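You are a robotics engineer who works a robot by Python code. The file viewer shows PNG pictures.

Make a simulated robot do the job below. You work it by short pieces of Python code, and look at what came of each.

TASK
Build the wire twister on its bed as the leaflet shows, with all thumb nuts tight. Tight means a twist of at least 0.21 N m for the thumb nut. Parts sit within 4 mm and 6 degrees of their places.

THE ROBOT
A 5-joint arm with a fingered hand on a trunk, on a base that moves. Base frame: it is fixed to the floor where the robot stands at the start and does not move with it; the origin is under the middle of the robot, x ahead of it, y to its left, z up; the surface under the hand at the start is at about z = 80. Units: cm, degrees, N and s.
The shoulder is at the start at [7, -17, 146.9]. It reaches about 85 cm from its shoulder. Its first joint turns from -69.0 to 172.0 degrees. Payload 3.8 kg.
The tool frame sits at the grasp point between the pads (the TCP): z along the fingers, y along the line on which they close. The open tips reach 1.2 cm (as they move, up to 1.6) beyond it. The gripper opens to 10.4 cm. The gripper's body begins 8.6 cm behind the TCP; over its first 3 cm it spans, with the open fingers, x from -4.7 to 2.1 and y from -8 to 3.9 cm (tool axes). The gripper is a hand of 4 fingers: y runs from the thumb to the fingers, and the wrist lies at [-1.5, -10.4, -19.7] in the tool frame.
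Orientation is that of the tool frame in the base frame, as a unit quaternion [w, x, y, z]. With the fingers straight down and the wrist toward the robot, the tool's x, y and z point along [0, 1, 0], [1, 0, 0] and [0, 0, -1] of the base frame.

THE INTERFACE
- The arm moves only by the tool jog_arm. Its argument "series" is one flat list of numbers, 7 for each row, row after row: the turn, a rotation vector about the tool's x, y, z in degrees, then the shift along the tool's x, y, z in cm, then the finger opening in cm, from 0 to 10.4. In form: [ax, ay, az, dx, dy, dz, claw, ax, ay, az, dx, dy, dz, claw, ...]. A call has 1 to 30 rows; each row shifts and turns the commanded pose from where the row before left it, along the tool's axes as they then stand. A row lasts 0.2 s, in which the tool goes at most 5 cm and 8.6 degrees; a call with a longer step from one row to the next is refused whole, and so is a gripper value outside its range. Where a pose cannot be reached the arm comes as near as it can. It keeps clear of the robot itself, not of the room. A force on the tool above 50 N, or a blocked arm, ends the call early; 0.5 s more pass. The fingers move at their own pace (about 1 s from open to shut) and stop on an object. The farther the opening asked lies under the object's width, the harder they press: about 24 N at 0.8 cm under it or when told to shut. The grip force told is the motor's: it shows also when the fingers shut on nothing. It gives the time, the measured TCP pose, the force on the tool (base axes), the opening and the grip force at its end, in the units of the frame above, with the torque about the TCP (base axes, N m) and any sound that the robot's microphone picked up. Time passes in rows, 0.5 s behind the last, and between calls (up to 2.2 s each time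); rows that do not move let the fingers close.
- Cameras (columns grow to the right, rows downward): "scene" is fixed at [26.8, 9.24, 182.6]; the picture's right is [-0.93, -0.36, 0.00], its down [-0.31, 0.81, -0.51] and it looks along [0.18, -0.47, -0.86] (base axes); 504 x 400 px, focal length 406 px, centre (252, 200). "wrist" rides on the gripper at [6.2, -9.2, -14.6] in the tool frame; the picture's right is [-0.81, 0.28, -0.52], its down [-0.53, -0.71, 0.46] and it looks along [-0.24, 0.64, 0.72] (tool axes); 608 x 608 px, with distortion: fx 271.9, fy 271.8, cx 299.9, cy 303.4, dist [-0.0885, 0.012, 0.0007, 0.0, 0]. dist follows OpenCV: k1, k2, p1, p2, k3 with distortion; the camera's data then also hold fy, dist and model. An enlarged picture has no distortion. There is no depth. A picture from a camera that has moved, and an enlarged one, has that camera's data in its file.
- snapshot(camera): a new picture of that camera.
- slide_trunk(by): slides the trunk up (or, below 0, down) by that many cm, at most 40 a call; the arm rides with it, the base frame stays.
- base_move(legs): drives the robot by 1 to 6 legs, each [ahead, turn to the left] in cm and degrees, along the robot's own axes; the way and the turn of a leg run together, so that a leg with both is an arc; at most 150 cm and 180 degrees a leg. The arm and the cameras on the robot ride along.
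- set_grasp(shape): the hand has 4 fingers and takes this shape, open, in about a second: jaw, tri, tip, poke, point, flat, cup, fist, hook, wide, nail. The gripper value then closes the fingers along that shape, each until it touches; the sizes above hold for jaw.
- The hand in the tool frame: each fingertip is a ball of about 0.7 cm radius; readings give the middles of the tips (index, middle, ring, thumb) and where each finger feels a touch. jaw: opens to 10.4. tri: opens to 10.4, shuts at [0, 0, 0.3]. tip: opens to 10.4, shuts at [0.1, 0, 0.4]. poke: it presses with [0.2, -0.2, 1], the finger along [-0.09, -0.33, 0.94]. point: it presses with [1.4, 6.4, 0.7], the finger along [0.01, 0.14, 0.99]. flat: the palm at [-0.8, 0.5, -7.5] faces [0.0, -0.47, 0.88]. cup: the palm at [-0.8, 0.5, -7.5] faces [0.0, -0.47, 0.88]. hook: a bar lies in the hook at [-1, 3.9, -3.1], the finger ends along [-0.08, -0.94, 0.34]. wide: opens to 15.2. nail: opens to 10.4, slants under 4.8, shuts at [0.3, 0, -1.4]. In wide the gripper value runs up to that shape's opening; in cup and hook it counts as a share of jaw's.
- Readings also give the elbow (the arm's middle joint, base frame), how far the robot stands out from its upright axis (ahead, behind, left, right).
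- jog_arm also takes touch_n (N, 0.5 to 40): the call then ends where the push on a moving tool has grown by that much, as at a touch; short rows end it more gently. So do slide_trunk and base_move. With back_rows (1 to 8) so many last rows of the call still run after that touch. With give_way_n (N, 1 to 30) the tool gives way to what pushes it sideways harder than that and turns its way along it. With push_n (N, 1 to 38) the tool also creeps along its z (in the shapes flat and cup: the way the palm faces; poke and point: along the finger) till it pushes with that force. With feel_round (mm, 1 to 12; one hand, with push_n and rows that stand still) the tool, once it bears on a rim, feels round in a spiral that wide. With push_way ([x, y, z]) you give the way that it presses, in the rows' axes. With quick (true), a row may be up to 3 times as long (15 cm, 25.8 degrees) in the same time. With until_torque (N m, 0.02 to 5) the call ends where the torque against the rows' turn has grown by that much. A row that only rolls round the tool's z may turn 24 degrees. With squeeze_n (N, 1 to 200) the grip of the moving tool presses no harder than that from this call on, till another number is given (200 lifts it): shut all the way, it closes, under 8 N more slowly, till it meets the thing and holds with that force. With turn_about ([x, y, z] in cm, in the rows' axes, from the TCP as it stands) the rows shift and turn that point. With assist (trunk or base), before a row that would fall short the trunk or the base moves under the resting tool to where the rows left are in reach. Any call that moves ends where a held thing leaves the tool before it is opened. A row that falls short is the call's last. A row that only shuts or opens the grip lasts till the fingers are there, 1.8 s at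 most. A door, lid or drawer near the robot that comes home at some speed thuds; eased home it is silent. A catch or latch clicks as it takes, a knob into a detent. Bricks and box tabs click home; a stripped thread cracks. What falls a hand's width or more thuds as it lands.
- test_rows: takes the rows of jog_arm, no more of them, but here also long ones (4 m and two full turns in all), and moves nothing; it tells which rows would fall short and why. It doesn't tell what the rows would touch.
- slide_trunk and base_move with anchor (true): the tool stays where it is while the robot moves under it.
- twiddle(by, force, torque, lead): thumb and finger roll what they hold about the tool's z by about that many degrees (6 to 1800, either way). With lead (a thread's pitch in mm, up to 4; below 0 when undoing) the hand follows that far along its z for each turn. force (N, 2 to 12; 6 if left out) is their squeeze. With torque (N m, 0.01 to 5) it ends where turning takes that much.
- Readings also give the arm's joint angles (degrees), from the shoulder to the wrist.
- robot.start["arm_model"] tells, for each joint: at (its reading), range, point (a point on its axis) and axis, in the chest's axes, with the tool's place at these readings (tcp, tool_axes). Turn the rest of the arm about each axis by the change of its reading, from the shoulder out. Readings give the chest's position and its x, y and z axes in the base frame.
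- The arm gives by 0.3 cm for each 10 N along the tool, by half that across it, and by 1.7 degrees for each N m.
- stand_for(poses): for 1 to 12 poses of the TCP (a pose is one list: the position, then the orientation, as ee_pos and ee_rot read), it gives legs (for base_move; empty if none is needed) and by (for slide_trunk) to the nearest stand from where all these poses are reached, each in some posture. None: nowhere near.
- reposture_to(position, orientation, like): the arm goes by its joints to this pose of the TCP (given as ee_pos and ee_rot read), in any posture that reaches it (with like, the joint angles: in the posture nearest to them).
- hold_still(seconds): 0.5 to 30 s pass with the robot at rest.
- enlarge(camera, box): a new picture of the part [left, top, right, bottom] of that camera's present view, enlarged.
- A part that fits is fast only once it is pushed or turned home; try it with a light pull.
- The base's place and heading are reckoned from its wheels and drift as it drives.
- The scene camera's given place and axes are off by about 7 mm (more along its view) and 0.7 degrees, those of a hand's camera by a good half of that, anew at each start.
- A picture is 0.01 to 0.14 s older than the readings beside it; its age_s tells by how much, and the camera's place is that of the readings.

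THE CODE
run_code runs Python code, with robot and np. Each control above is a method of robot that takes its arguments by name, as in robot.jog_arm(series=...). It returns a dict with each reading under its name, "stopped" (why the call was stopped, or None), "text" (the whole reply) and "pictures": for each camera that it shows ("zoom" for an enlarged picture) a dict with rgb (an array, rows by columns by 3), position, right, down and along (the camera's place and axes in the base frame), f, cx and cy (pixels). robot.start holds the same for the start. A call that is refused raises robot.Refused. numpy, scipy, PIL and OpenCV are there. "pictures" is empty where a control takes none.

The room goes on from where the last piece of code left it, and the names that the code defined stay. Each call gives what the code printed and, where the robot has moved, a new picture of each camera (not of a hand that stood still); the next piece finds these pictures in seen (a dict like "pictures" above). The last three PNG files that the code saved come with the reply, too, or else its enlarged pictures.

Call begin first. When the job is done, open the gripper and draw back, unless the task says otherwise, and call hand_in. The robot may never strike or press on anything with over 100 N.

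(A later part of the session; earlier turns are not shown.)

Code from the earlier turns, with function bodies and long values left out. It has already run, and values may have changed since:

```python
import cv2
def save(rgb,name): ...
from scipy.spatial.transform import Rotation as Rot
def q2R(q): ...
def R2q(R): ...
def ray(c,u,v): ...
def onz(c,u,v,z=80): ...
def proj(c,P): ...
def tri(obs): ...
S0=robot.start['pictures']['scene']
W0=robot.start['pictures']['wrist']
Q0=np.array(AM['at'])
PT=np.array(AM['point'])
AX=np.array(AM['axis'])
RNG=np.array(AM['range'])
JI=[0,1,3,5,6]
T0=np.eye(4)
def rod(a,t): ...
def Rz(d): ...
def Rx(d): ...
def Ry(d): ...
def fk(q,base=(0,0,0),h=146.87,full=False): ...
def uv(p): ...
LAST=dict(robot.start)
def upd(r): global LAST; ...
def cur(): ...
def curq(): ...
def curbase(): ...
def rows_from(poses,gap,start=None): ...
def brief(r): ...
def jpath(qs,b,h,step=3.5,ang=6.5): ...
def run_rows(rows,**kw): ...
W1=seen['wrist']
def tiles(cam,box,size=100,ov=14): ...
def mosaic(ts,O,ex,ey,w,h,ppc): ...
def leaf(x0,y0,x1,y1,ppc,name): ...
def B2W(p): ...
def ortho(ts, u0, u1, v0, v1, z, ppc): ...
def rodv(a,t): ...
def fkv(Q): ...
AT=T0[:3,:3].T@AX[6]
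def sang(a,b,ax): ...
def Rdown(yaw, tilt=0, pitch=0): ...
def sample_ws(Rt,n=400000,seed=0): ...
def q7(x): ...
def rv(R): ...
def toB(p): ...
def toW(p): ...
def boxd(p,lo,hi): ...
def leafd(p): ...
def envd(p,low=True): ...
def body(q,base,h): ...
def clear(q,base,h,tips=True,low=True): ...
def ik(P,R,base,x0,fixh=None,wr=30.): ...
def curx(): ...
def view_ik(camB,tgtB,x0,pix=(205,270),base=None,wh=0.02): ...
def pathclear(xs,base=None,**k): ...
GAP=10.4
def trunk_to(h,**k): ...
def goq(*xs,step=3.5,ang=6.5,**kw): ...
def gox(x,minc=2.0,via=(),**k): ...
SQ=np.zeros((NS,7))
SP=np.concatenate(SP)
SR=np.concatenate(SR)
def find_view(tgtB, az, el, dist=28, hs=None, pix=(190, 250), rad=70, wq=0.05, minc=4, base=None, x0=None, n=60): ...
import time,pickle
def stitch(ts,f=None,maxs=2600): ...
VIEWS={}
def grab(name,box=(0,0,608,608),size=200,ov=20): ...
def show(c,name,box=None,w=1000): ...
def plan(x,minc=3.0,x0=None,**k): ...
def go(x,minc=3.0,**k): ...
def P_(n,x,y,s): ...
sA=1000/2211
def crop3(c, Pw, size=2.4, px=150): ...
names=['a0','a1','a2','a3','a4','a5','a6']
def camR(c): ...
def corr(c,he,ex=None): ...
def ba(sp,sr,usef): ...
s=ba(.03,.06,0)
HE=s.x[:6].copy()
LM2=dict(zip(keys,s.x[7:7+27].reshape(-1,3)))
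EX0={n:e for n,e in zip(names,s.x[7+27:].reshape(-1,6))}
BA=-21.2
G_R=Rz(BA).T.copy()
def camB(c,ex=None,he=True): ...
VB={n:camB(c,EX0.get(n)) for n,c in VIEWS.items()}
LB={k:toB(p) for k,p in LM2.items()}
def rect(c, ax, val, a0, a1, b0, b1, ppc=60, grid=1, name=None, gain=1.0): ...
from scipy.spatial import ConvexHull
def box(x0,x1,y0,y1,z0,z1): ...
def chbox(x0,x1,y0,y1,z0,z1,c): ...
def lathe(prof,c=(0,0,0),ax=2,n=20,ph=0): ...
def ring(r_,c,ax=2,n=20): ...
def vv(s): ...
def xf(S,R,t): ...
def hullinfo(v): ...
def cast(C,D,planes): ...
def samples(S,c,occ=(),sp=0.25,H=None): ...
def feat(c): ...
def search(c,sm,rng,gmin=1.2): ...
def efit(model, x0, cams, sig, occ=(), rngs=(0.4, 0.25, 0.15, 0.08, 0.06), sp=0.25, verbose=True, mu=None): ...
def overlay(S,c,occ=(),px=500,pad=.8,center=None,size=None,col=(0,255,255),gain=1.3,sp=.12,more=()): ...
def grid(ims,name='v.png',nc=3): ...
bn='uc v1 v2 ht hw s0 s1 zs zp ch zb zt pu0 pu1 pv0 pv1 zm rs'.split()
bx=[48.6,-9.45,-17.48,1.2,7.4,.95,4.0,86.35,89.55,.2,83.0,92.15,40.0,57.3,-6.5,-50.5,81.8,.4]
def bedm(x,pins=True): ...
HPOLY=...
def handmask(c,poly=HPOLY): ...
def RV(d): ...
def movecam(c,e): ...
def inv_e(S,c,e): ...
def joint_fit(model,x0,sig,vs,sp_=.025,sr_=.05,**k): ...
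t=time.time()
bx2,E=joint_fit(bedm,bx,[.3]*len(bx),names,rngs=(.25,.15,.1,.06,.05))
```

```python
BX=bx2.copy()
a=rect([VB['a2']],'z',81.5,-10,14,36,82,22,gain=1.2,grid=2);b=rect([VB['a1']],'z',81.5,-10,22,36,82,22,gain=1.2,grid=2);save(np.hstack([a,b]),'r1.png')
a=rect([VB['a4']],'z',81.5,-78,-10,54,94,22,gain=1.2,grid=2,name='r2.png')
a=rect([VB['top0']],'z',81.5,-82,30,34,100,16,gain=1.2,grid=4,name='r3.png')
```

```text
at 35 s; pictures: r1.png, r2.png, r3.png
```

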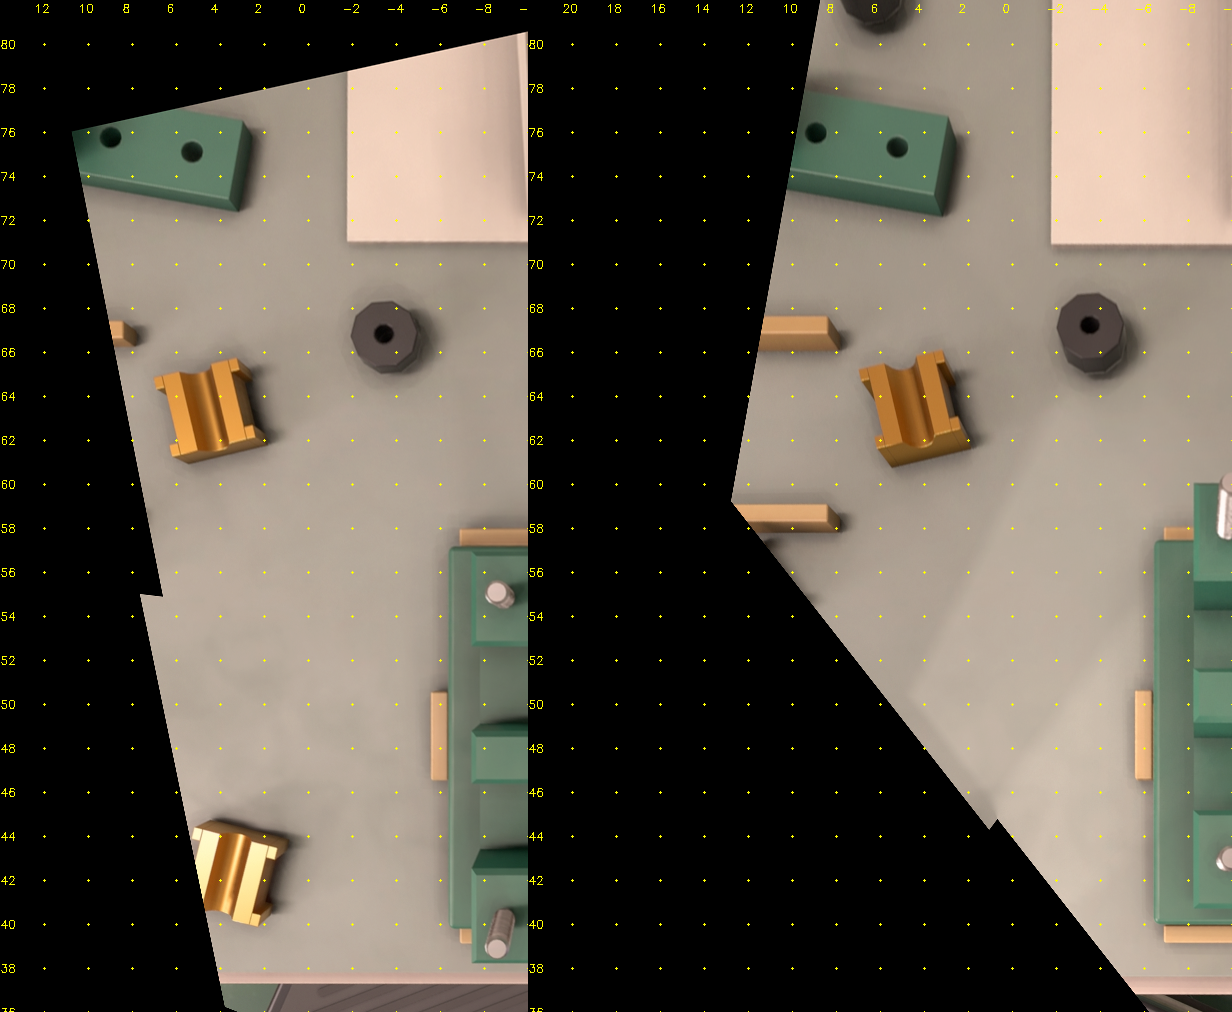

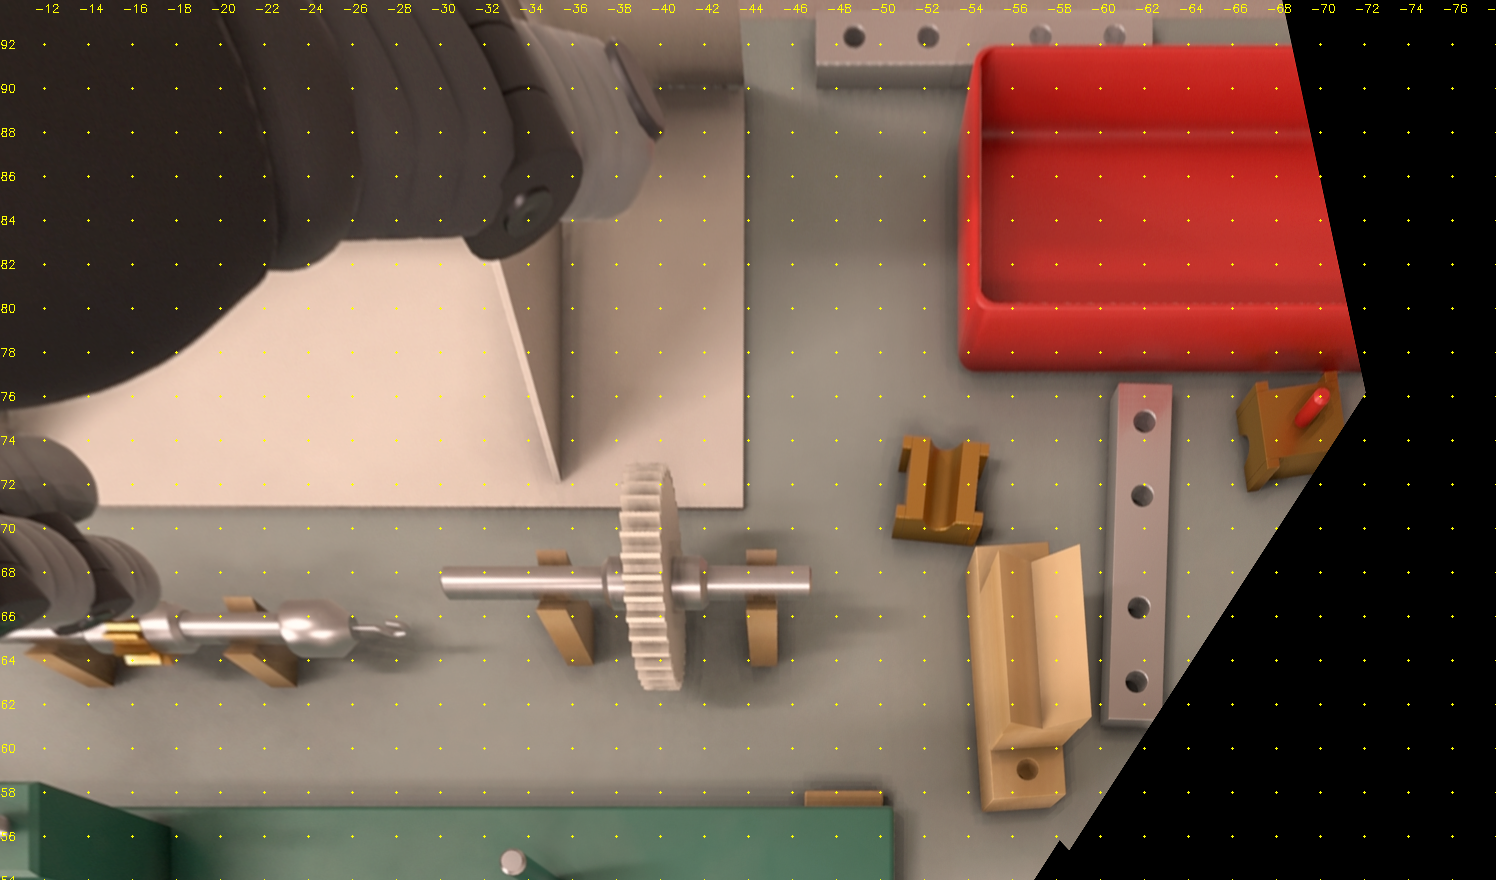

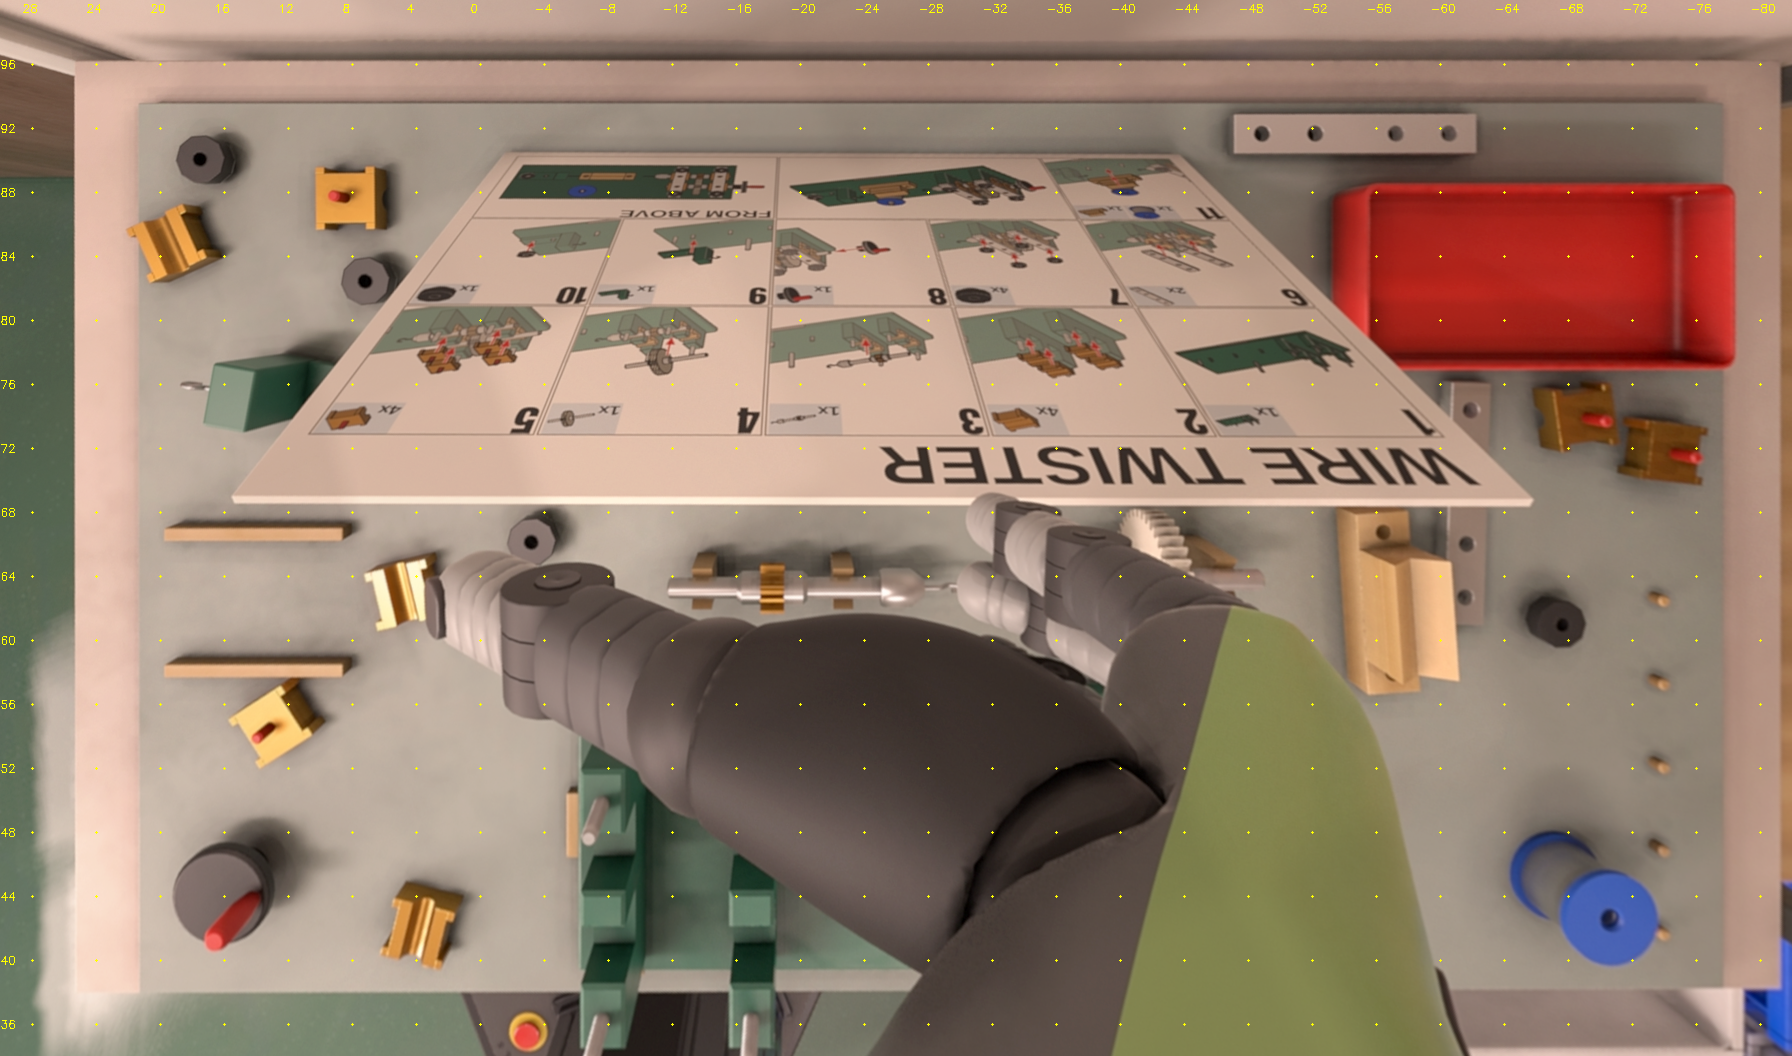

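```python
def crop(c,P,size,px=400,gain=1.3): return overlay([box(0,1,0,1,0,1)],c,px=px,center=P,size=size,col=None,gain=gain)
grid([crop(VB[n],P,sz) for n,P,sz in [('a1',[63.2,4,82.3],7),('a2',[63.2,4,82.3],7),('a0',[63.2,4,82.3],7),('a6',[71.3,-52.5,82.3],7),('a0',[55,12.3,82.3],7),('a0',[66.5,-3.7,82],5),('a6',[48.5,-53.5,82],5),('a3',[45,15,84],9)]],nc=4)
```

```text
at 35 s; pictures: v.png
```

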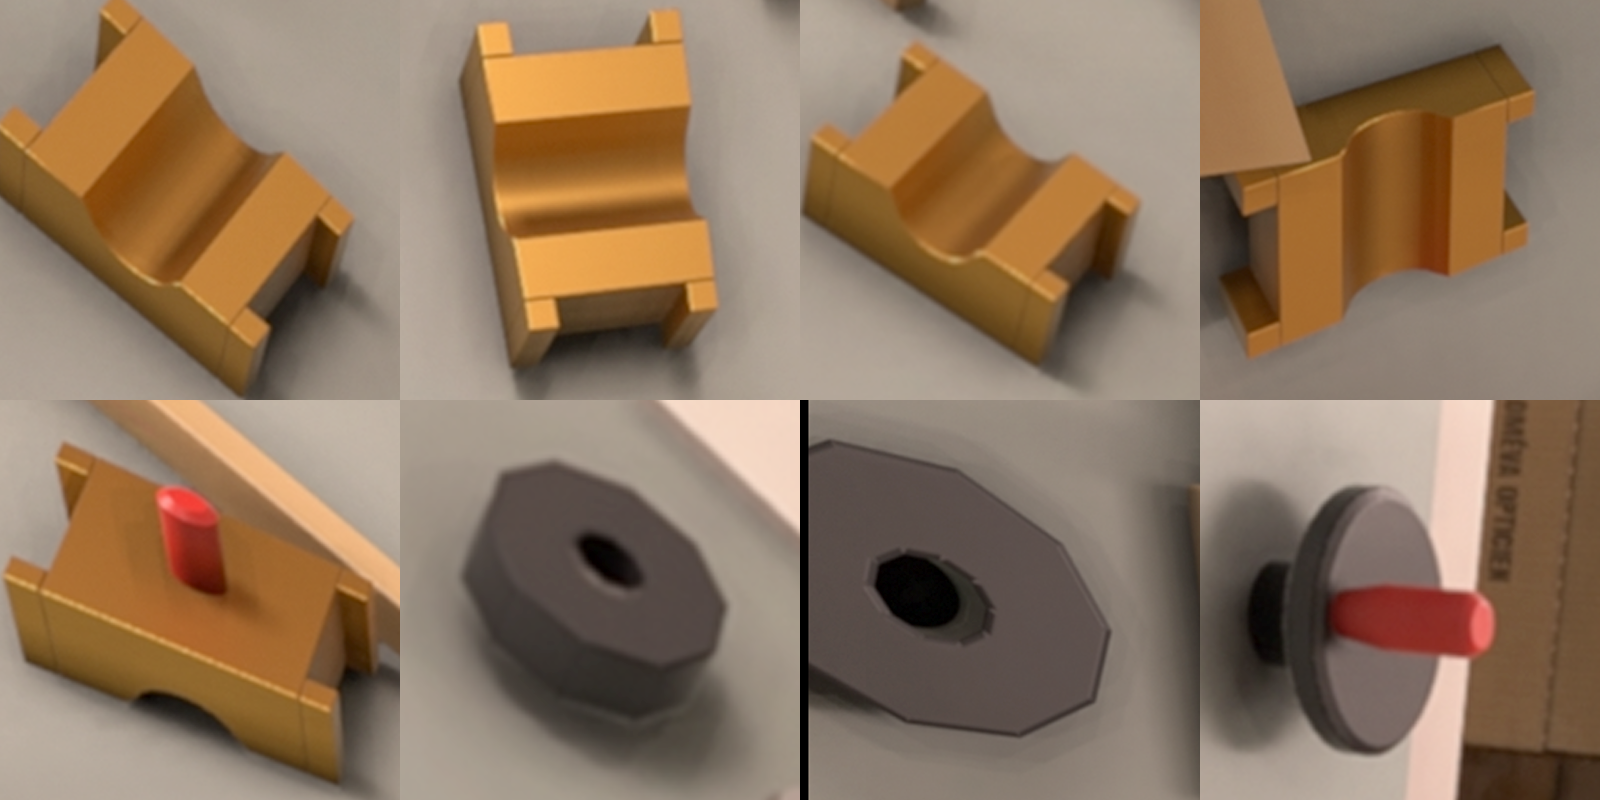

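```python
def prismx(poly,x0,x1): return np.array([[x,y,z] for x in (x0,x1) for y,z in poly],float)
def bear(d,upper=False):
    hl,hw,fw,ft,H,rg,gd,pr,ph=d
    pts=[(rg*np.cos(a),H-gd*np.sin(a)) for a in np.linspace(0,np.pi,8)]
    S=[box(-hl,hl,rg,hw,0,H),box(-hl,hl,-hw,-rg,0,H)]+[prismx([a,b,(b[0],0),(a[0],0)],-hl,hl) for a,b in zip(pts[:-1],pts[1:])]
    S+=[box(sx*(hl-ft),sx*hl,sy*hw,sy*fw,0,H) for sx in (1,-1) for sy in (1,-1)]
    if upper:
        S=[s*[1,1,-1]+[0,0,H] for s in S]+[lathe([(pr,H),(pr,H+ph-.06),(pr-.06,H+ph)],n=14)]
    return S
def place(S,p,yaw=0): return xf(S,Rz(yaw),np.array(p,float))
def nutm(d):
    r_,H,rh=d;return [lathe([(r_,0),(r_,H)],n=10),ring(rh,(0,0,H),n=16)]
def strapm(d):
    hl,hw,H,r1,r2=d;return [box(-hl,hl,-hw,hw,0,H)]+[ring(r_,(sg*a,0,H),n=14) for a,r_ in ((5.8,r1),(2.5,r2)) for sg in (1,-1)]
cams=lambda *n:[VB[k] for k in n]
def m(x): return place(bear(x[4:]),x[:3],x[3])
xl=efit(m,[63.05,4.0,81.5,14,1.8,1.5,1.9,.45,1.6,.7,.65,.3,1],cams('a0','a1','a2','a3'),[.5,.5,.5,8]+[.2]*7+[0,0],rngs=(.5,.3,.2,.1,.06,.05),sp=.12)
ims=[overlay(m(xl),VB[n],px=400) for n in ('a1','a2')]
xl2=efit(m,np.r_[71.3,-52.7,xl[2],-5,xl[4:]],cams('a4','a6'),[.5,.5,.2,8]+[.1]*7+[0,0],rngs=(.5,.3,.2,.1,.06,.05),sp=.12)
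ims+=[overlay(m(xl2),VB[n],px=400) for n in ('a4',)]
def m(x): return place(nutm(x[4:]),x[:3],x[3])
xn=efit(m,[66.5,-3.75,xl[2],0,1.55,1.1,.45],cams('a0','a1','a2','a3'),[.5,.5,.02,18,.2,.3,.1],rngs=(.5,.3,.2,.1,.06,.05),sp=.12)
ims+=[overlay(m(xn),VB[n],px=400) for n in ('a0','a1')]
def m(x): return place(strapm(x[4:]),x[:3],x[3])
xs=efit(m,[68.6,-61.5,xl[2],-1.2,7.6,1.2,.8,.5,.5],cams('a4','a2','a5'),[.5,.5,.02,3,.2,.2,.3,.1,.1],rngs=(.5,.3,.2,.1,.06,.05),sp=.12)
ims+=[overlay(m(xs),VB[n],px=400) for n in ('a4',)]
grid(ims)
```

```text
fit n=1229 inl=0.57 x [63.147  4.209 81.109 13.316  1.793  1.499  1.885  0.531  1.554  0.718  0.688  0.3    1.   ] sd [0.009 0.007 0.02  0.146 0.008 0.008 0.006 0.016 0.02  0.005 0.034 0.    0.   ]
fit n=574 inl=0.83 x [ 71.358 -52.638  81.127  -5.507   1.805   1.514   1.896   0.549   1.511   0.721   0.648   0.3     1.   ] sd [0.017 0.004 0.029 0.164 0.01  0.01  0.007 0.023 0.025 0.005 0.031 0.    0.   ]
fit n=736 inl=0.39 x [ 66.381  -3.685  81.111 -11.187   1.459   1.544   0.402] sd [0.014 0.009 0.018 0.899 0.007 0.023 0.016]
fit n=294 inl=0.71 x [ 68.584 -61.601  81.11   -1.789   7.542   1.2     0.918   0.493   0.495] sd [0.023 0.014 0.02  0.061 0.017 0.006 0.029 0.016 0.015]
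at 35 s; pictures: v.png
```

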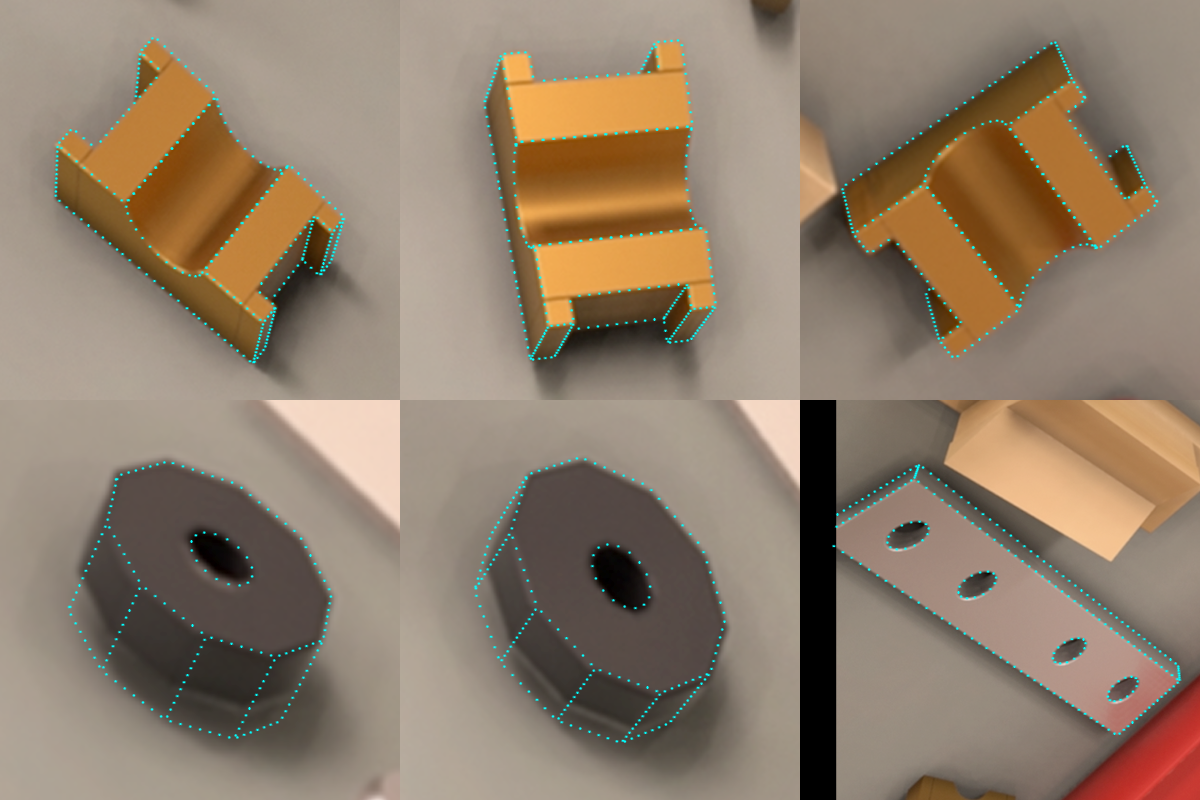

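```python
ZM=81.15
b,h=curbase();best=[]
for h in (135.2,147):
    P=SP+np.array([b[0],b[1],h],'f4');d=P-S0['position'].astype('f4');D=np.linalg.norm(d,axis=1);d/=D[:,None]
    al=abs(np.einsum('ni,ni->n',d,SR[:,:,0]));inv=d@S0['along'].astype('f4')
    i=np.where((al>.99)&(inv>.94)&(D<70)&(D>40))[0]
    sc=D[i]*.5+0.1*abs(SQ[i][:,JI]-curx()[:5]).sum(1)+(1-al[i])*1000
    for k in np.argsort(sc)[:20]:
        x=np.r_[SQ[i[k]][JI],h];best.append((sc[k],x,D[i[k]],al[i[k]],clear(q7(x),b,h)))
best=[a for a in sorted(best,key=lambda a:a[0]) if a[4][0]>5]
for a in best[:4]: print(a)
r=go(best[0][1]);brief(r)
```

```text
(np.float64(36.63683521878746), array([ 17.899, 119.727, 132.368,  31.495,   0.465, 135.2  ]), np.float32(48.478794), np.float32(0.99870896), (15.9, 'self'))
(np.float64(36.698136924528306), array([  0.255, 114.742, 134.264,  40.692, -10.947, 147.   ]), np.float32(45.55439), np.float32(0.99639904), (14.9, 'self'))
(np.float64(37.262071585939985), array([ 22.269, 119.554, 127.558,  27.855,  -6.207, 135.2  ]), np.float32(46.14601), np.float32(0.9971742), (18.2, 'self'))
(np.float64(37.723531813973366), array([ -7.164, 106.965, 133.968,  28.168, -28.557, 147.   ]), np.float32(49.258144), np.float32(0.9969114), (17.9, 'self'))
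t 38.7 pos [41.56, -15.1, 143.42] uv [ 44.208   0.951 143.42 ] q [18.1, 119.8, 0.0, 132.5, 0.0, 31.4, 0.5] h 135.23 F [0.1, 0.8, -0.4] T [-0.03, -0.03, -0.02] gap 10.35 grip 0.0
at 39 s; pictures: scene, wrist
```

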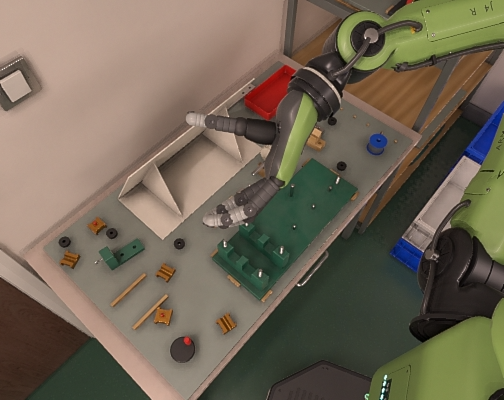

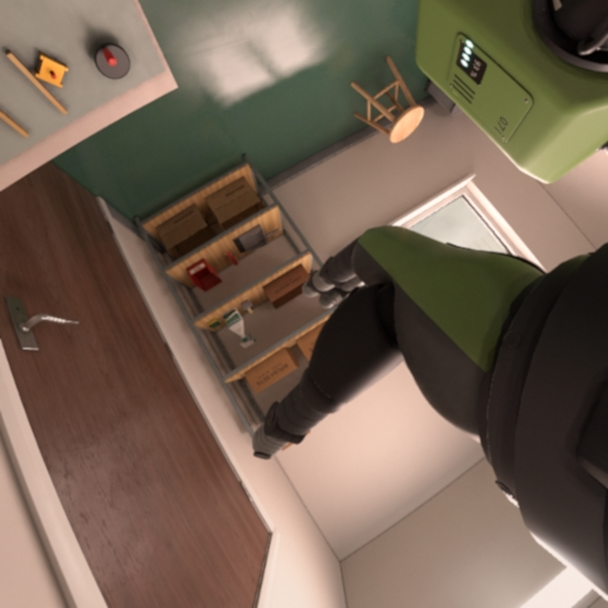

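```python
W_left=seen['wrist']
def grip(g,n=1,**kw):
    global GAP
    GAP=g;return upd(robot.jog_arm(series=[0,0,0,0,0,0,g]*n,**kw))
def shape(s):
    global GAP
    r=upd(robot.set_grasp(shape=s));GAP=10.4;return r
def toolview():
    P,R=cur();z=robot.enlarge(camera='scene',box=[160,70,340,250])['pictures']['zoom']
    im=mosaic([z],P+R@np.array([0,-7,-10.]),R[:,1],R[:,2],14,13,28)
    for t in LAST['fingertips']: cv2.circle(im,(int((t[1]+7)*28),int((t[2]+10)*28)),2,(255,0,0),-1)
    return im
ims=[];wi=[];TIPS={}
for s_ in ('tri','tip','nail'):
    shape(s_)
    for g in (5.2,3.6,2.0,0.6):
        r=grip(g,3);TIPS[s_,g]=r['fingertips'];print(s_,g,r['finger_gap'],r['fingertips']);ims.append(toolview())
        if g in (3.6,0.6): wi.append(robot.enlarge(camera='wrist',box=[200,220,420,440])['pictures']['zoom']['rgb'])
grid(ims,'v.png',4);grid([cv2.resize(w,(450,450)) for w in wi[::2]+wi[1::2]],'w.png',3)
```

```text
tri 5.2 5.12 [[0.81, 3.28, 0.47], [-0.89, 3.24, 0.4], [-2.46, -0.63, -5.5], [-0.03, -3.37, 0.25]]
tri 3.6 3.49 [[0.86, 2.47, 0.38], [-1.0, 2.47, 0.37], [-2.46, -0.63, -5.5], [0.08, -2.59, 0.29]]
tri 2.0 1.9 [[0.85, 1.7, 0.45], [-0.93, 1.64, 0.44], [-2.49, -0.72, -5.58], [-0.05, -1.64, 0.2]]
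tri 0.6 0.51 [[0.91, 0.93, 0.38], [-0.9, 1.03, 0.4], [-2.49, -0.72, -5.58], [0.07, -1.16, 0.34]]
tip 5.2 5.11 [[0.04, 3.34, 0.43], [-0.83, -0.4, -4.72], [-2.49, -0.73, -5.46], [-0.02, -3.27, 0.33]]
tip 3.6 3.77 [[-0.01, 2.43, 0.34], [-0.83, -0.4, -4.72], [-2.49, -0.73, -5.46], [0.0, -2.64, 0.33]]
tip 2.0 1.83 [[0.12, 1.55, 0.4], [-0.83, -0.4, -4.72], [-2.49, -0.73, -5.46], [0.03, -1.76, 0.23]]
tip 0.6 0.54 [[0.07, 1.05, 0.41], [-0.83, -0.4, -4.72], [-2.47, -0.72, -5.64], [0.02, -1.05, 0.22]]
nail 5.2 5.23 [[0.09, 3.3, -1.11], [-0.83, -0.4, -4.72], [-2.52, -0.68, -5.48], [0.02, -3.44, -1.12]]
nail 3.6 3.59 [[0.21, 2.51, -1.41], [-0.83, -0.4, -4.72], [-2.52, -0.68, -5.48], [0.18, -2.65, -1.5]]
nail 2.0 1.94 [[0.32, 1.67, -1.26], [-0.83, -0.4, -4.72], [-2.52, -0.68, -5.48], [0.08, -1.8, -1.53]]
nail 0.6 0.75 [[0.32, 1.05, -1.32], [-0.83, -0.4, -4.72], [-2.52, -0.68, -5.48], [0.15, -1.3, -1.55]]
at 60 s; pictures: scene, wrist, v.png, w.png
```

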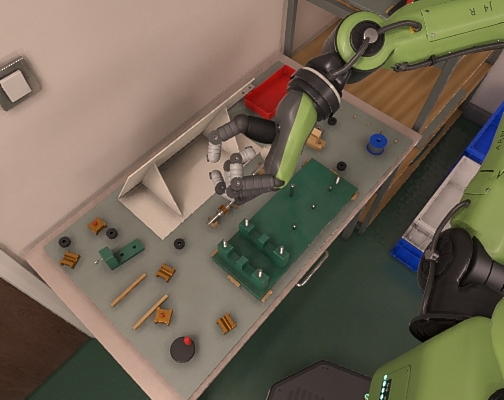

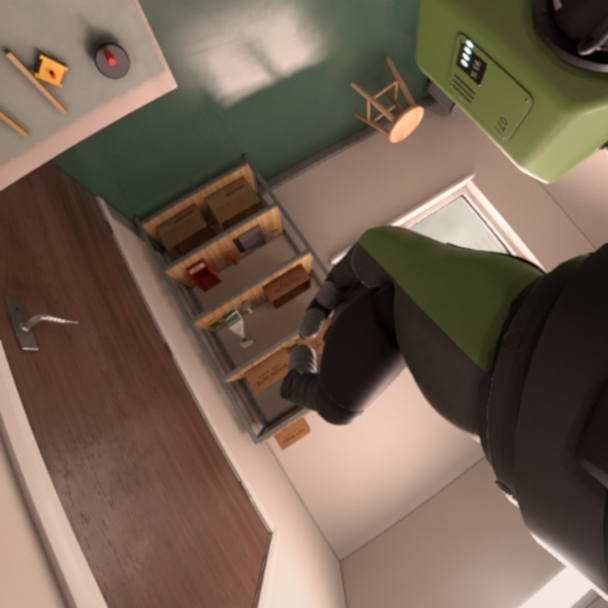

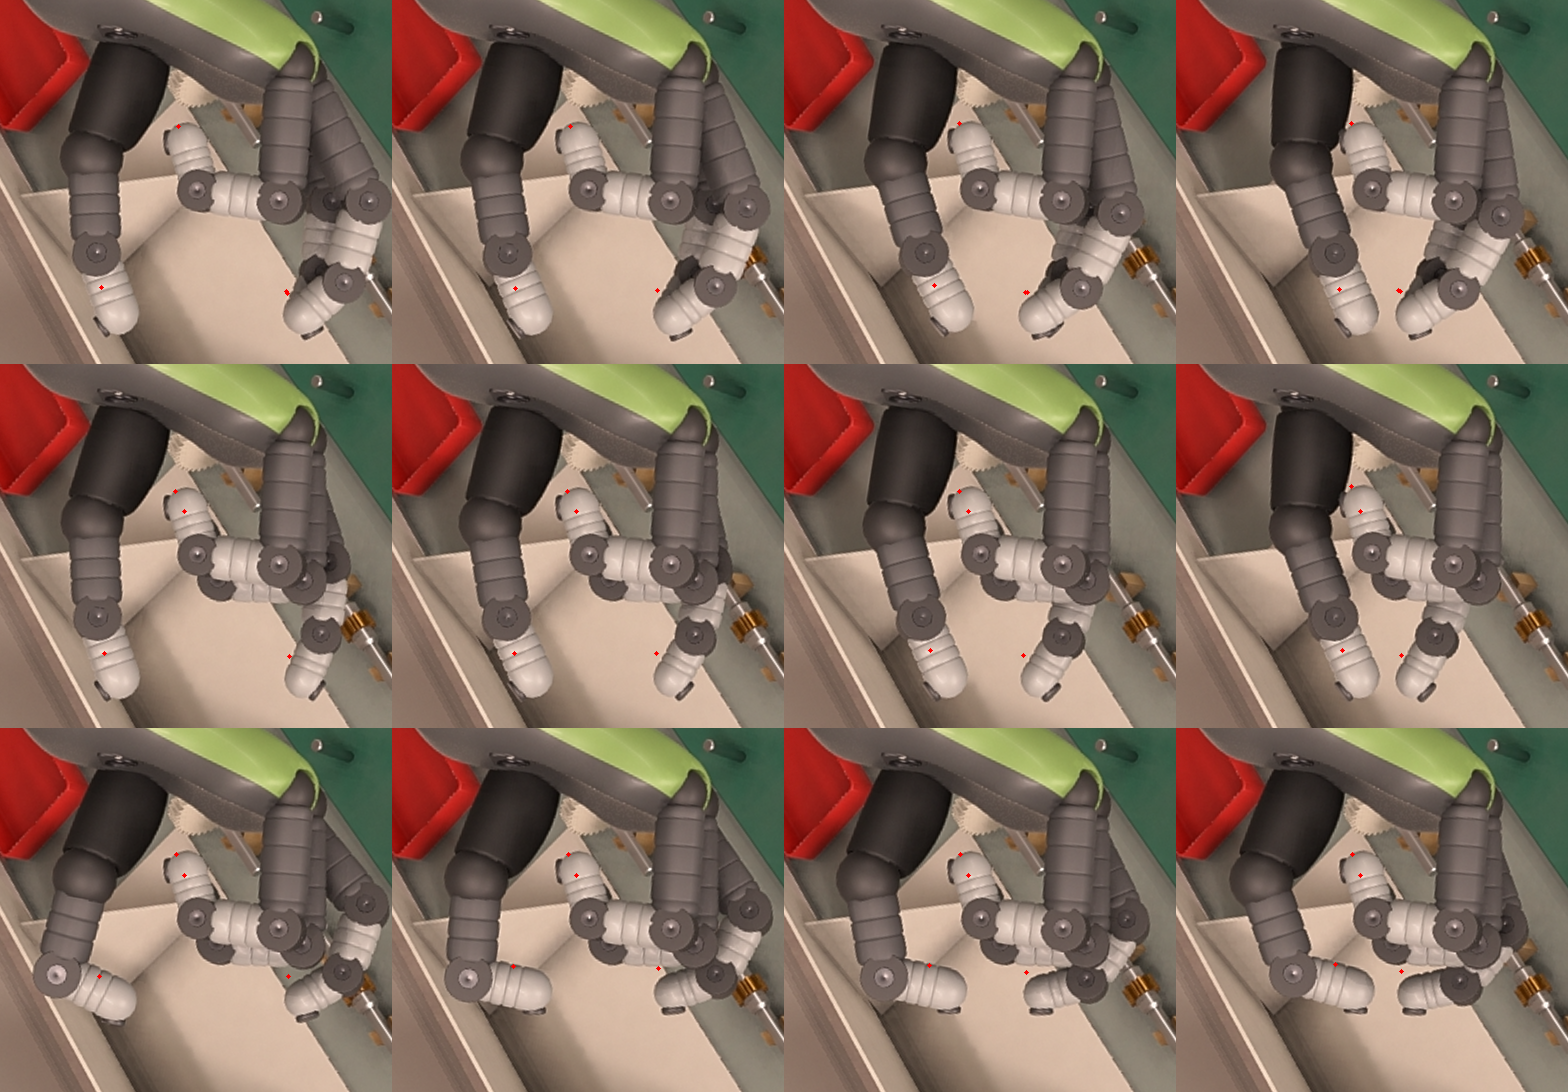

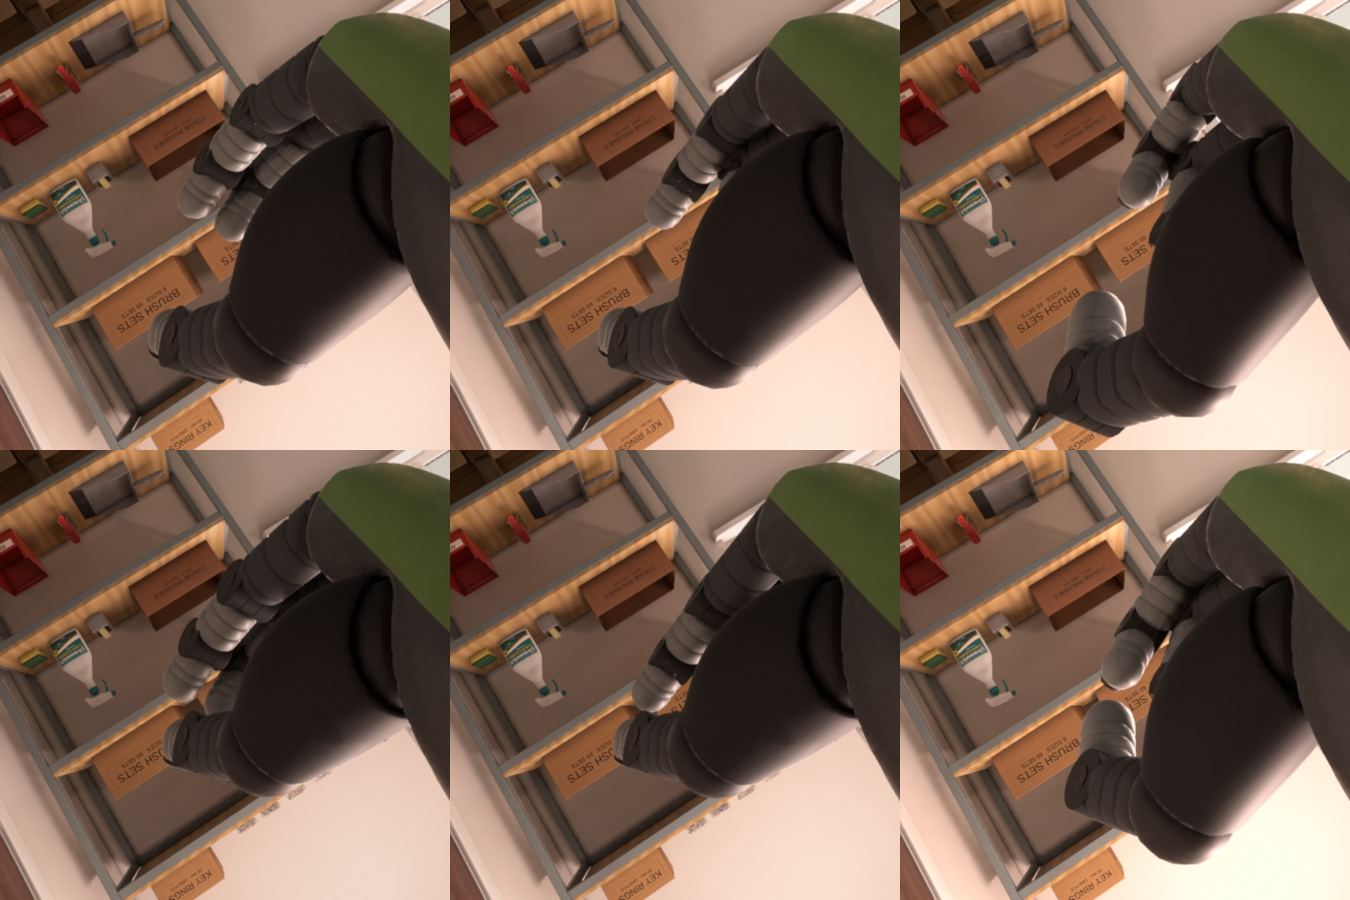

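```python
def fl(n,x,y,s,z=0): return onz(VB[n],x/s,y/s,z).round(1)
print('FL leg',fl('a0',42,545,sA),'FR leg',fl('a0',433,738,sA),fl('a0',445,765,sA),fl('a5',222,640,sA),fl('a5',220,678,sA))
print('bins',fl('a0',425,840,sA),fl('a5',132,737,sA),fl('a1',366,700,sA),fl('a1',210,963,sA))
print('bin top',tri([(VB['a0'],497/sA,898/sA),(VB['a5'],160/sA,848/sA),(VB['a1'],418/sA,760/sA)]))
WL=camB(W_left);print('left shelf',onz(WL,246,160,0),onz(WL,137,218,0),'stool',onz(WL,353,83,0),onz(WL,355,118,0),onz(WL,388,58,0),'wall',onz(WL,320,158,0),onz(WL,420,104,0),'door',onz(WL,100,197,0))
print('back wall',fl('top0',1650,2120,1), onz(camB(W1),527,580,0),onz(camB(W1),470,575,0),onz(camB(W1),447,538,0))
print('handle',tri([(VB['a0'],292/sA,660/sA),(VB['a5'],2/sA,250/sA)]),tri([(VB['a0'],398/sA,712/sA),(VB['a5'],105/sA,435/sA)]))
Sb=camB(S0,he=False)
p,e=tri([(VB['a0'],131/sA,778/sA),(VB['a1'],104/sA,630/sA),(VB['a2'],62/sA,398/sA)]);print('base corner',toW(p),e)
zb=p[2]
for x,y in [(62,100),(140,190),(200,215),(332,195),(330,110),(280,30),(50,30)]: print(toW(fl('a4',x,y,.4,zb)))
print('column',[toW(fl('a4',x,y,.4,zb+2)) for x,y in [(143,90),(247,45),(108,50)]])
print(tri([(S0,419,349),(dict(seen['scene'],position=S0['position']+[0,0,11.64]),397,362)]))
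save(cv2.resize(VIEWS['top0']['rgb'][1100:,1000:],None,fx=.6,fy=.6),'v.png')
```

```text
FL leg [43.7 21.5  0. ] FR leg [ 44.  -79.6   0. ] [ 39.3 -86.5   0. ] [ 43.  -79.2   0. ] [ 39.  -87.1   0. ]
bins [ 22.7 -88.    0. ] [ 22.6 -87.2   0. ] [ 21.9 -88.4   0. ] [-43.5 -89.5   0. ]
bin top (array([ 20.004, -91.949,  28.938]), [1.03, 0.67, 0.81])
left shelf [  4.537 150.107   0.   ] [ 92.488 146.074   0.   ] stool [-88.239 130.329   0.   ] [-96.886 165.325   0.   ] [-117.948  122.802    0.   ] wall [-62.907 192.084   0.   ] [-180.728  188.863    0.   ] door [ 97.555 115.212   0.   ]
back wall [-151.3   94.9    0. ] [-226.943   78.114    0.   ] [-154.228   79.811    0.   ] [-115.751   56.577    0.   ]
handle (array([ 37.047, -22.176,  64.802]), [0.14, 0.14]) (array([ 36.665, -35.224,  66.916]), [0.1, 0.1])
base corner [ 20.911 -24.994  74.307] [2.9, 4.79, 2.88]
[ 10.379 -44.033  74.3  ]
[ 16.831 -44.82   74.3  ]
[ 20.536 -42.181  74.3  ]
[ 26.322 -27.264  74.3  ]
[ 19.916 -20.274  74.3  ]
[ 12.621 -20.555  74.3  ]
[  7.093 -40.614  74.3  ]
column [array([ 12.497, -38.848,  76.3  ]), array([ 13.041, -26.939,  76.3  ]), array([  9.898, -38.913,  76.3  ])]
(array([  6.471, -11.431, 115.462]), [0.1, 0.1])
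at 60 s; pictures: v.png
```

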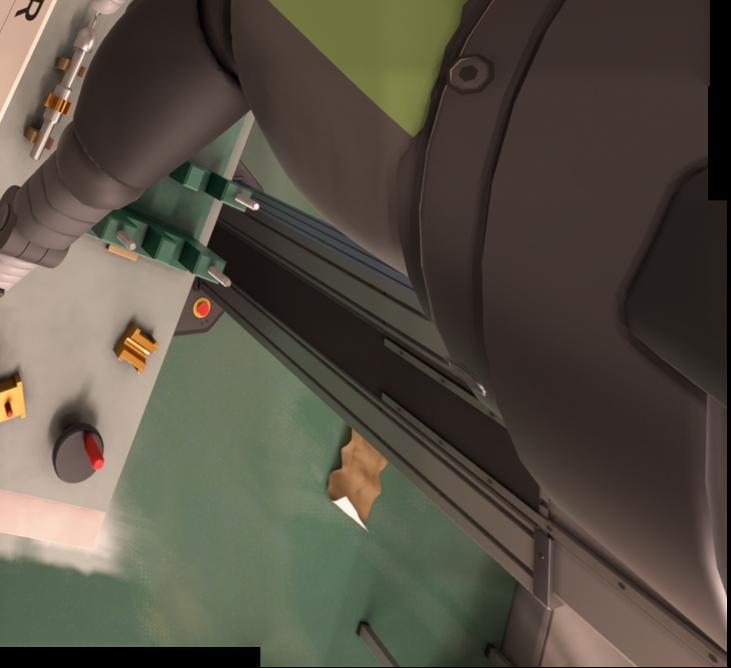

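```python
WT=T0[:3,:3].T@(PT[5]-T0[:3,3]);SH=PT[1].copy()
def rotv(a,t,v): # rotate vectors v (n,3) about fixed axis a
    return v*np.cos(t)[:,None]+np.cross(a,v)*np.sin(t)[:,None]+a*(v@a)[:,None]*(1-np.cos(t))[:,None]
_e=AX[3];_E=PT[3];_w=PT[5]-_E;_s=SH-_E
_wp=_w-_e*(_w@_e);_sp=_s-_e*(_s@_e);_dz=(_w-_s)@_e
_th0=np.arctan2(np.cross(_wp,_sp)@_e,_wp@_sp)
def arm3(Wc,br):
    d=Wc-SH;D2=(d*d).sum(1)-_dz**2
    c=(_wp@_wp+_sp@_sp-D2)/(2*np.linalg.norm(_wp)*np.linalg.norm(_sp));ok=abs(c)<1
    t4=_th0-np.arccos(np.clip(c,-1,1))*np.sign(_th0);p=_E+rotv(_e,t4,np.tile(_w,(len(d),1)))-SH
    a1,a2=AX[0],AX[1];k=a1@a2;al=(k*(p@a2)-d@a1)/(k*k-1);be=(k*(d@a1)-p@a2)/(k*k-1);cr=np.cross(a1,a2)
    g2=((p*p).sum(1)-al**2-be**2-2*al*be*k)/(cr@cr);ok&=g2>0
    z=al[:,None]*a1+be[:,None]*a2+br*np.sqrt(np.maximum(g2,0))[:,None]*cr
    n=len(d);t2=sang(p,z,np.tile(a2,(n,1)));t1=sang(z,d,np.tile(a1,(n,1)))
    e=rotv(a1,np.radians(t1),rotv(a2,np.radians(t2),np.tile(_e,(n,1))))
    Q=np.tile(Q0,(n,1));Q[:,0]=(Q0[0]+t1+125)%360-125;Q[:,1]=(Q0[1]+t2+120)%360-120;Q[:,3]+=np.degrees(t4)
    for j in (0,1,3): ok&=(Q[:,j]>RNG[j,0]+1)&(Q[:,j]<RNG[j,1]-1)
    return Q,e,ok
def finish(Q,e,Rr):
    Q=Q.copy();_,_,_,axs=fkv(Q);a=Rr@AT
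    Q[:,5]=(Q[:,5]+sang(axs[:,4],a,e)+180)%360-180
    _,R2,_,ax2=fkv(Q);Q[:,6]=(Q[:,6]+sang(R2[:,:,0],Rr[:,:,0],ax2[:,4])+180)%360-180
    return Q
HS=np.arange(92,148.4,1.0)
def ikmany(P,R,bases,hs=HS,tol=0.):
    # P,R and bases in one common frame. returns rows: base idx, q5, h, slope(deg/cm), err
    bases=np.atleast_2d(np.array(bases,float));nb=len(bases);Rb=rodv([0,0,1],-np.radians(bases[:,2]))
    Wc=np.einsum('nij,nj->ni',Rb,P+R@WT-np.c_[bases[:,:2],np.zeros(nb)]);Rr=Rb@R;a=Rr@AT
    near=np.where(np.linalg.norm(Wc[:,:2]-SH[:2],axis=1)<63)[0];out=[]
    if not len(near): return np.zeros((0,9))
    for br in (1,-1):
        Wh=(Wc[near][:,None]-np.c_[0*hs,0*hs,hs][None]).reshape(-1,3);Q,e,ok=arm3(Wh,br)
        g=np.degrees(np.arcsin(np.einsum('ni,ni->n',e,np.repeat(a[near],len(hs),0)).clip(-1,1))).reshape(len(near),-1);ok=ok.reshape(g.shape)
        o2=ok[:,1:]&ok[:,:-1];cr=o2&(g[:,1:]*g[:,:-1]<=0)&(abs(g[:,1:]-g[:,:-1])<25)
        i,k=np.where(cr|(o2&(abs(g[:,:-1])<tol)));sl=(g[i,k+1]-g[i,k])/(hs[1]-hs[0]);h=hs[k]-np.where(cr[i,k],g[i,k]/np.where(sl==0,1,sl),0)
        if not len(i): continue
        Q,e,ok=arm3(Wc[near][i]-np.c_[0*h,0*h,h],br);Q=finish(Q,e,Rr[near][i]);err=np.degrees(np.einsum('ni,ni->n',e,a[near][i]))
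        ok&=(abs(Q[:,5])<113)&(abs(Q[:,6])<170);out.append(np.c_[near[i],Q[:,JI],h,sl,err][ok])
    return np.vstack(out) if out else np.zeros((0,9))
print(ikmany(np.array([35.04,-56.13,101.99]),Rdown(0),[(0,-.15,0)]))
def base_ok(B):
    u_,v_=B[:,0],B[:,1]
    d=np.hypot(np.maximum(np.maximum(38-u_,u_-97),0),np.maximum(np.maximum(-82-v_,v_-25.5),0))
    leg=np.hypot(u_-43.7,v_-21.5)
    return (d>27)&(leg>36)&(v_>-52)&(u_<62)&(v_<110)
BG=np.array([(u_,v_,t_) for u_ in np.arange(-20,63,2.5) for v_ in np.arange(-52,100,2.5) for t_ in np.arange(-120,181,7.5)]);BG=BG[base_ok(BG)];print(len(BG))
def margin(Q5): return np.minimum(Q5-RNG[JI,0],RNG[JI,1]-Q5).min(-1)
UC,V1,V2=BX[0],BX[1],BX[2];ZS,ZP,ZB=BX[7],BX[8],BX[10]
SLOT={'LF':(UC-2.5,V1),'LB':(UC+2.5,V1),'RF':(UC-2.5,V2),'RB':(UC+2.5,V2)}
t=time.time()
for yaw in (90,-90):
    sol=ikmany(np.array([UC,-13.5,87.3]),Rdown(yaw),BG);sol=sol[margin(sol[:,1:6])>10];print(yaw,len(sol),time.time()-t)
    for th in np.arange(-120,181,15):
        m=BG[sol[:,0].astype(int),2]==th
        if m.any():
            b_=BG[sol[m,0].astype(int)];print('  th',th,m.sum(),'u',b_[:,0].min(),b_[:,0].max(),'v',b_[:,1].min(),b_[:,1].max(),'h',sol[m,6].min().round(),sol[m,6].max().round())
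```

```text
[]
46617
90 1337 1.770972728729248
  th 0 20 u 0.0 7.5 v 13.0 35.5 h 95.0 120.0
  th 15 51 u -10.0 10.0 v -4.5 28.0 h 92.0 124.0
  th 30 77 u -17.5 10.0 v -17.0 23.0 h 98.0 127.0
  th 45 87 u -20.0 7.5 v -29.5 3.0 h 100.0 129.0
  th 60 95 u -20.0 7.5 v -44.5 -17.0 h 101.0 129.0
  th 75 85 u -20.0 10.0 v -49.5 -14.5 h 110.0 138.0
  th 90 149 u -20.0 10.0 v -47.0 8.0 h 130.0 148.0
  th 105 76 u -20.0 10.0 v -49.5 -7.0 h 126.0 148.0
  th 120 10 u -20.0 -7.5 v -49.5 -27.0 h 125.0 148.0
  th 135 10 u -15.0 -10.0 v -49.5 -39.5 h 122.0 139.0
-90 1122 4.862174987792969
  th -75 11 u 55.0 60.0 v 55.5 70.5 h 93.0 141.0
  th -60 31 u 45.0 60.0 v 58.0 73.0 h 92.0 148.0
  th -45 40 u 35.0 57.5 v 58.0 75.5 h 92.0 148.0
  th -30 58 u 22.5 60.0 v 53.0 75.5 h 92.0 147.0
  th -15 78 u 10.0 60.0 v 45.5 75.5 h 92.0 148.0
  th 0 95 u -2.5 60.0 v 33.0 73.0 h 92.0 148.0
  th 15 105 u -12.5 60.0 v 23.0 73.0 h 92.0 148.0
  th 30 89 u -20.0 52.5 v 13.0 68.0 h 92.0 148.0
  th 45 29 u -20.0 32.5 v -2.0 65.5 h 92.0 147.0
  th 60 13 u -20.0 -10.0 v -22.0 -9.5 h 137.0 148.0
  th 75 9 u -20.0 -2.5 v -39.5 -34.5 h 132.0 148.0
at 60 s; pictures: none, as the robot has not moved
```

```python
BED=bedm(BX)
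BED[0]=chbox(40.1,57.08,-50.45,-6.47,ZM,ZB,.15)
def statm(x):
    zt=x[0];S=[]
    for i in range(6):
        a=x[1+4*i:5+4*i];S.append(box(a[0],a[1],a[2],a[3],ZM,zt))
    a=x[25:31];S+=[box(a[0]-.45+a[5],a[0]+.45-a[5],a[2],a[3],ZM,a[4]),box(a[1]-.45+a[5],a[1]+.45-a[5],a[2],a[3],ZM,a[4])]
    a=x[31:36];S.append(box(a[0],a[1],a[2],a[3],ZM,a[4]))
    a=x[36:40];S.append(box(a[0],a[1],a[2],a[3],ZM-.3,ZM))
    a=x[40:44];S.append(box(a[0],a[1],a[2],a[3],ZM-3,ZM-.3))
    a=x[44:48];S.append(prismx([(a[0],a[1]),(a[0]+.25,a[1]+.13),(a[2]+.25,a[3]+.13),(a[2],a[3])],x[33],x[34])[:,[1,0,2]])
    return S
sx0=[82.0, 46.6,50.6,-6.4,-5.7, 46.6,50.6,-51.2,-50.5, 57.15,57.85,-11.2,-7.2, 39.3,40.0,-11.2,-7.2, 57.15,57.85,-50.2,-46.6, 39.3,40.0,-50.2,-46.6,
     58.4,66.7,8.0,19.5,82.1,0, 70.9,90.3,-43.7,-1.9,81.4, 38,93.6,-77.8,21.4, 37.6,96.3,-81.5,25.5, 90.2,81.4,75.6,107.2]
def both(x): return BED+statm(x)
for it in range(2):
    sx,E=joint_fit(both,sx0 if it==0 else sx,[.4]*len(sx0),names+['top0'],sp_=.03,sr_=.06,rngs=(.6,.4,.25,.15,.1,.06),sp=.3)
    for n,e in zip(names+['top0'],E): VB[n]=movecam(VB[n],e)
print(sx);print(E[-1])
grid([overlay(both(sx),VB[n],center=c_,size=s_,px=900,sp=.4) for n,c_,s_ in (('top0',[66,-15,81],110),('a1',[60,-10,83],55))])
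```

```text
inl 0.6115747460087083 11024
inl 0.6273428886438809 10884
[ 81.792  46.579  50.538  -6.342  -5.611  46.574  50.602 -51.395 -50.619  57.15   57.922 -10.764  -6.915  39.198  39.935 -10.365  -6.915  57.15   57.965
 -50.105 -46.582  39.193  39.978 -50.051 -46.688  58.369  66.772   8.095  19.077  82.218   0.052  71.345  90.3   -43.762  -1.794  81.154  37.561  93.528
 -78.719  21.41   37.916  96.303 -82.241  25.723  90.1    81.498  75.116 107.484]
[-0.002 -0.001 -0.002 -0.005  0.002 -0.002]
at 60 s; pictures: v.png
```

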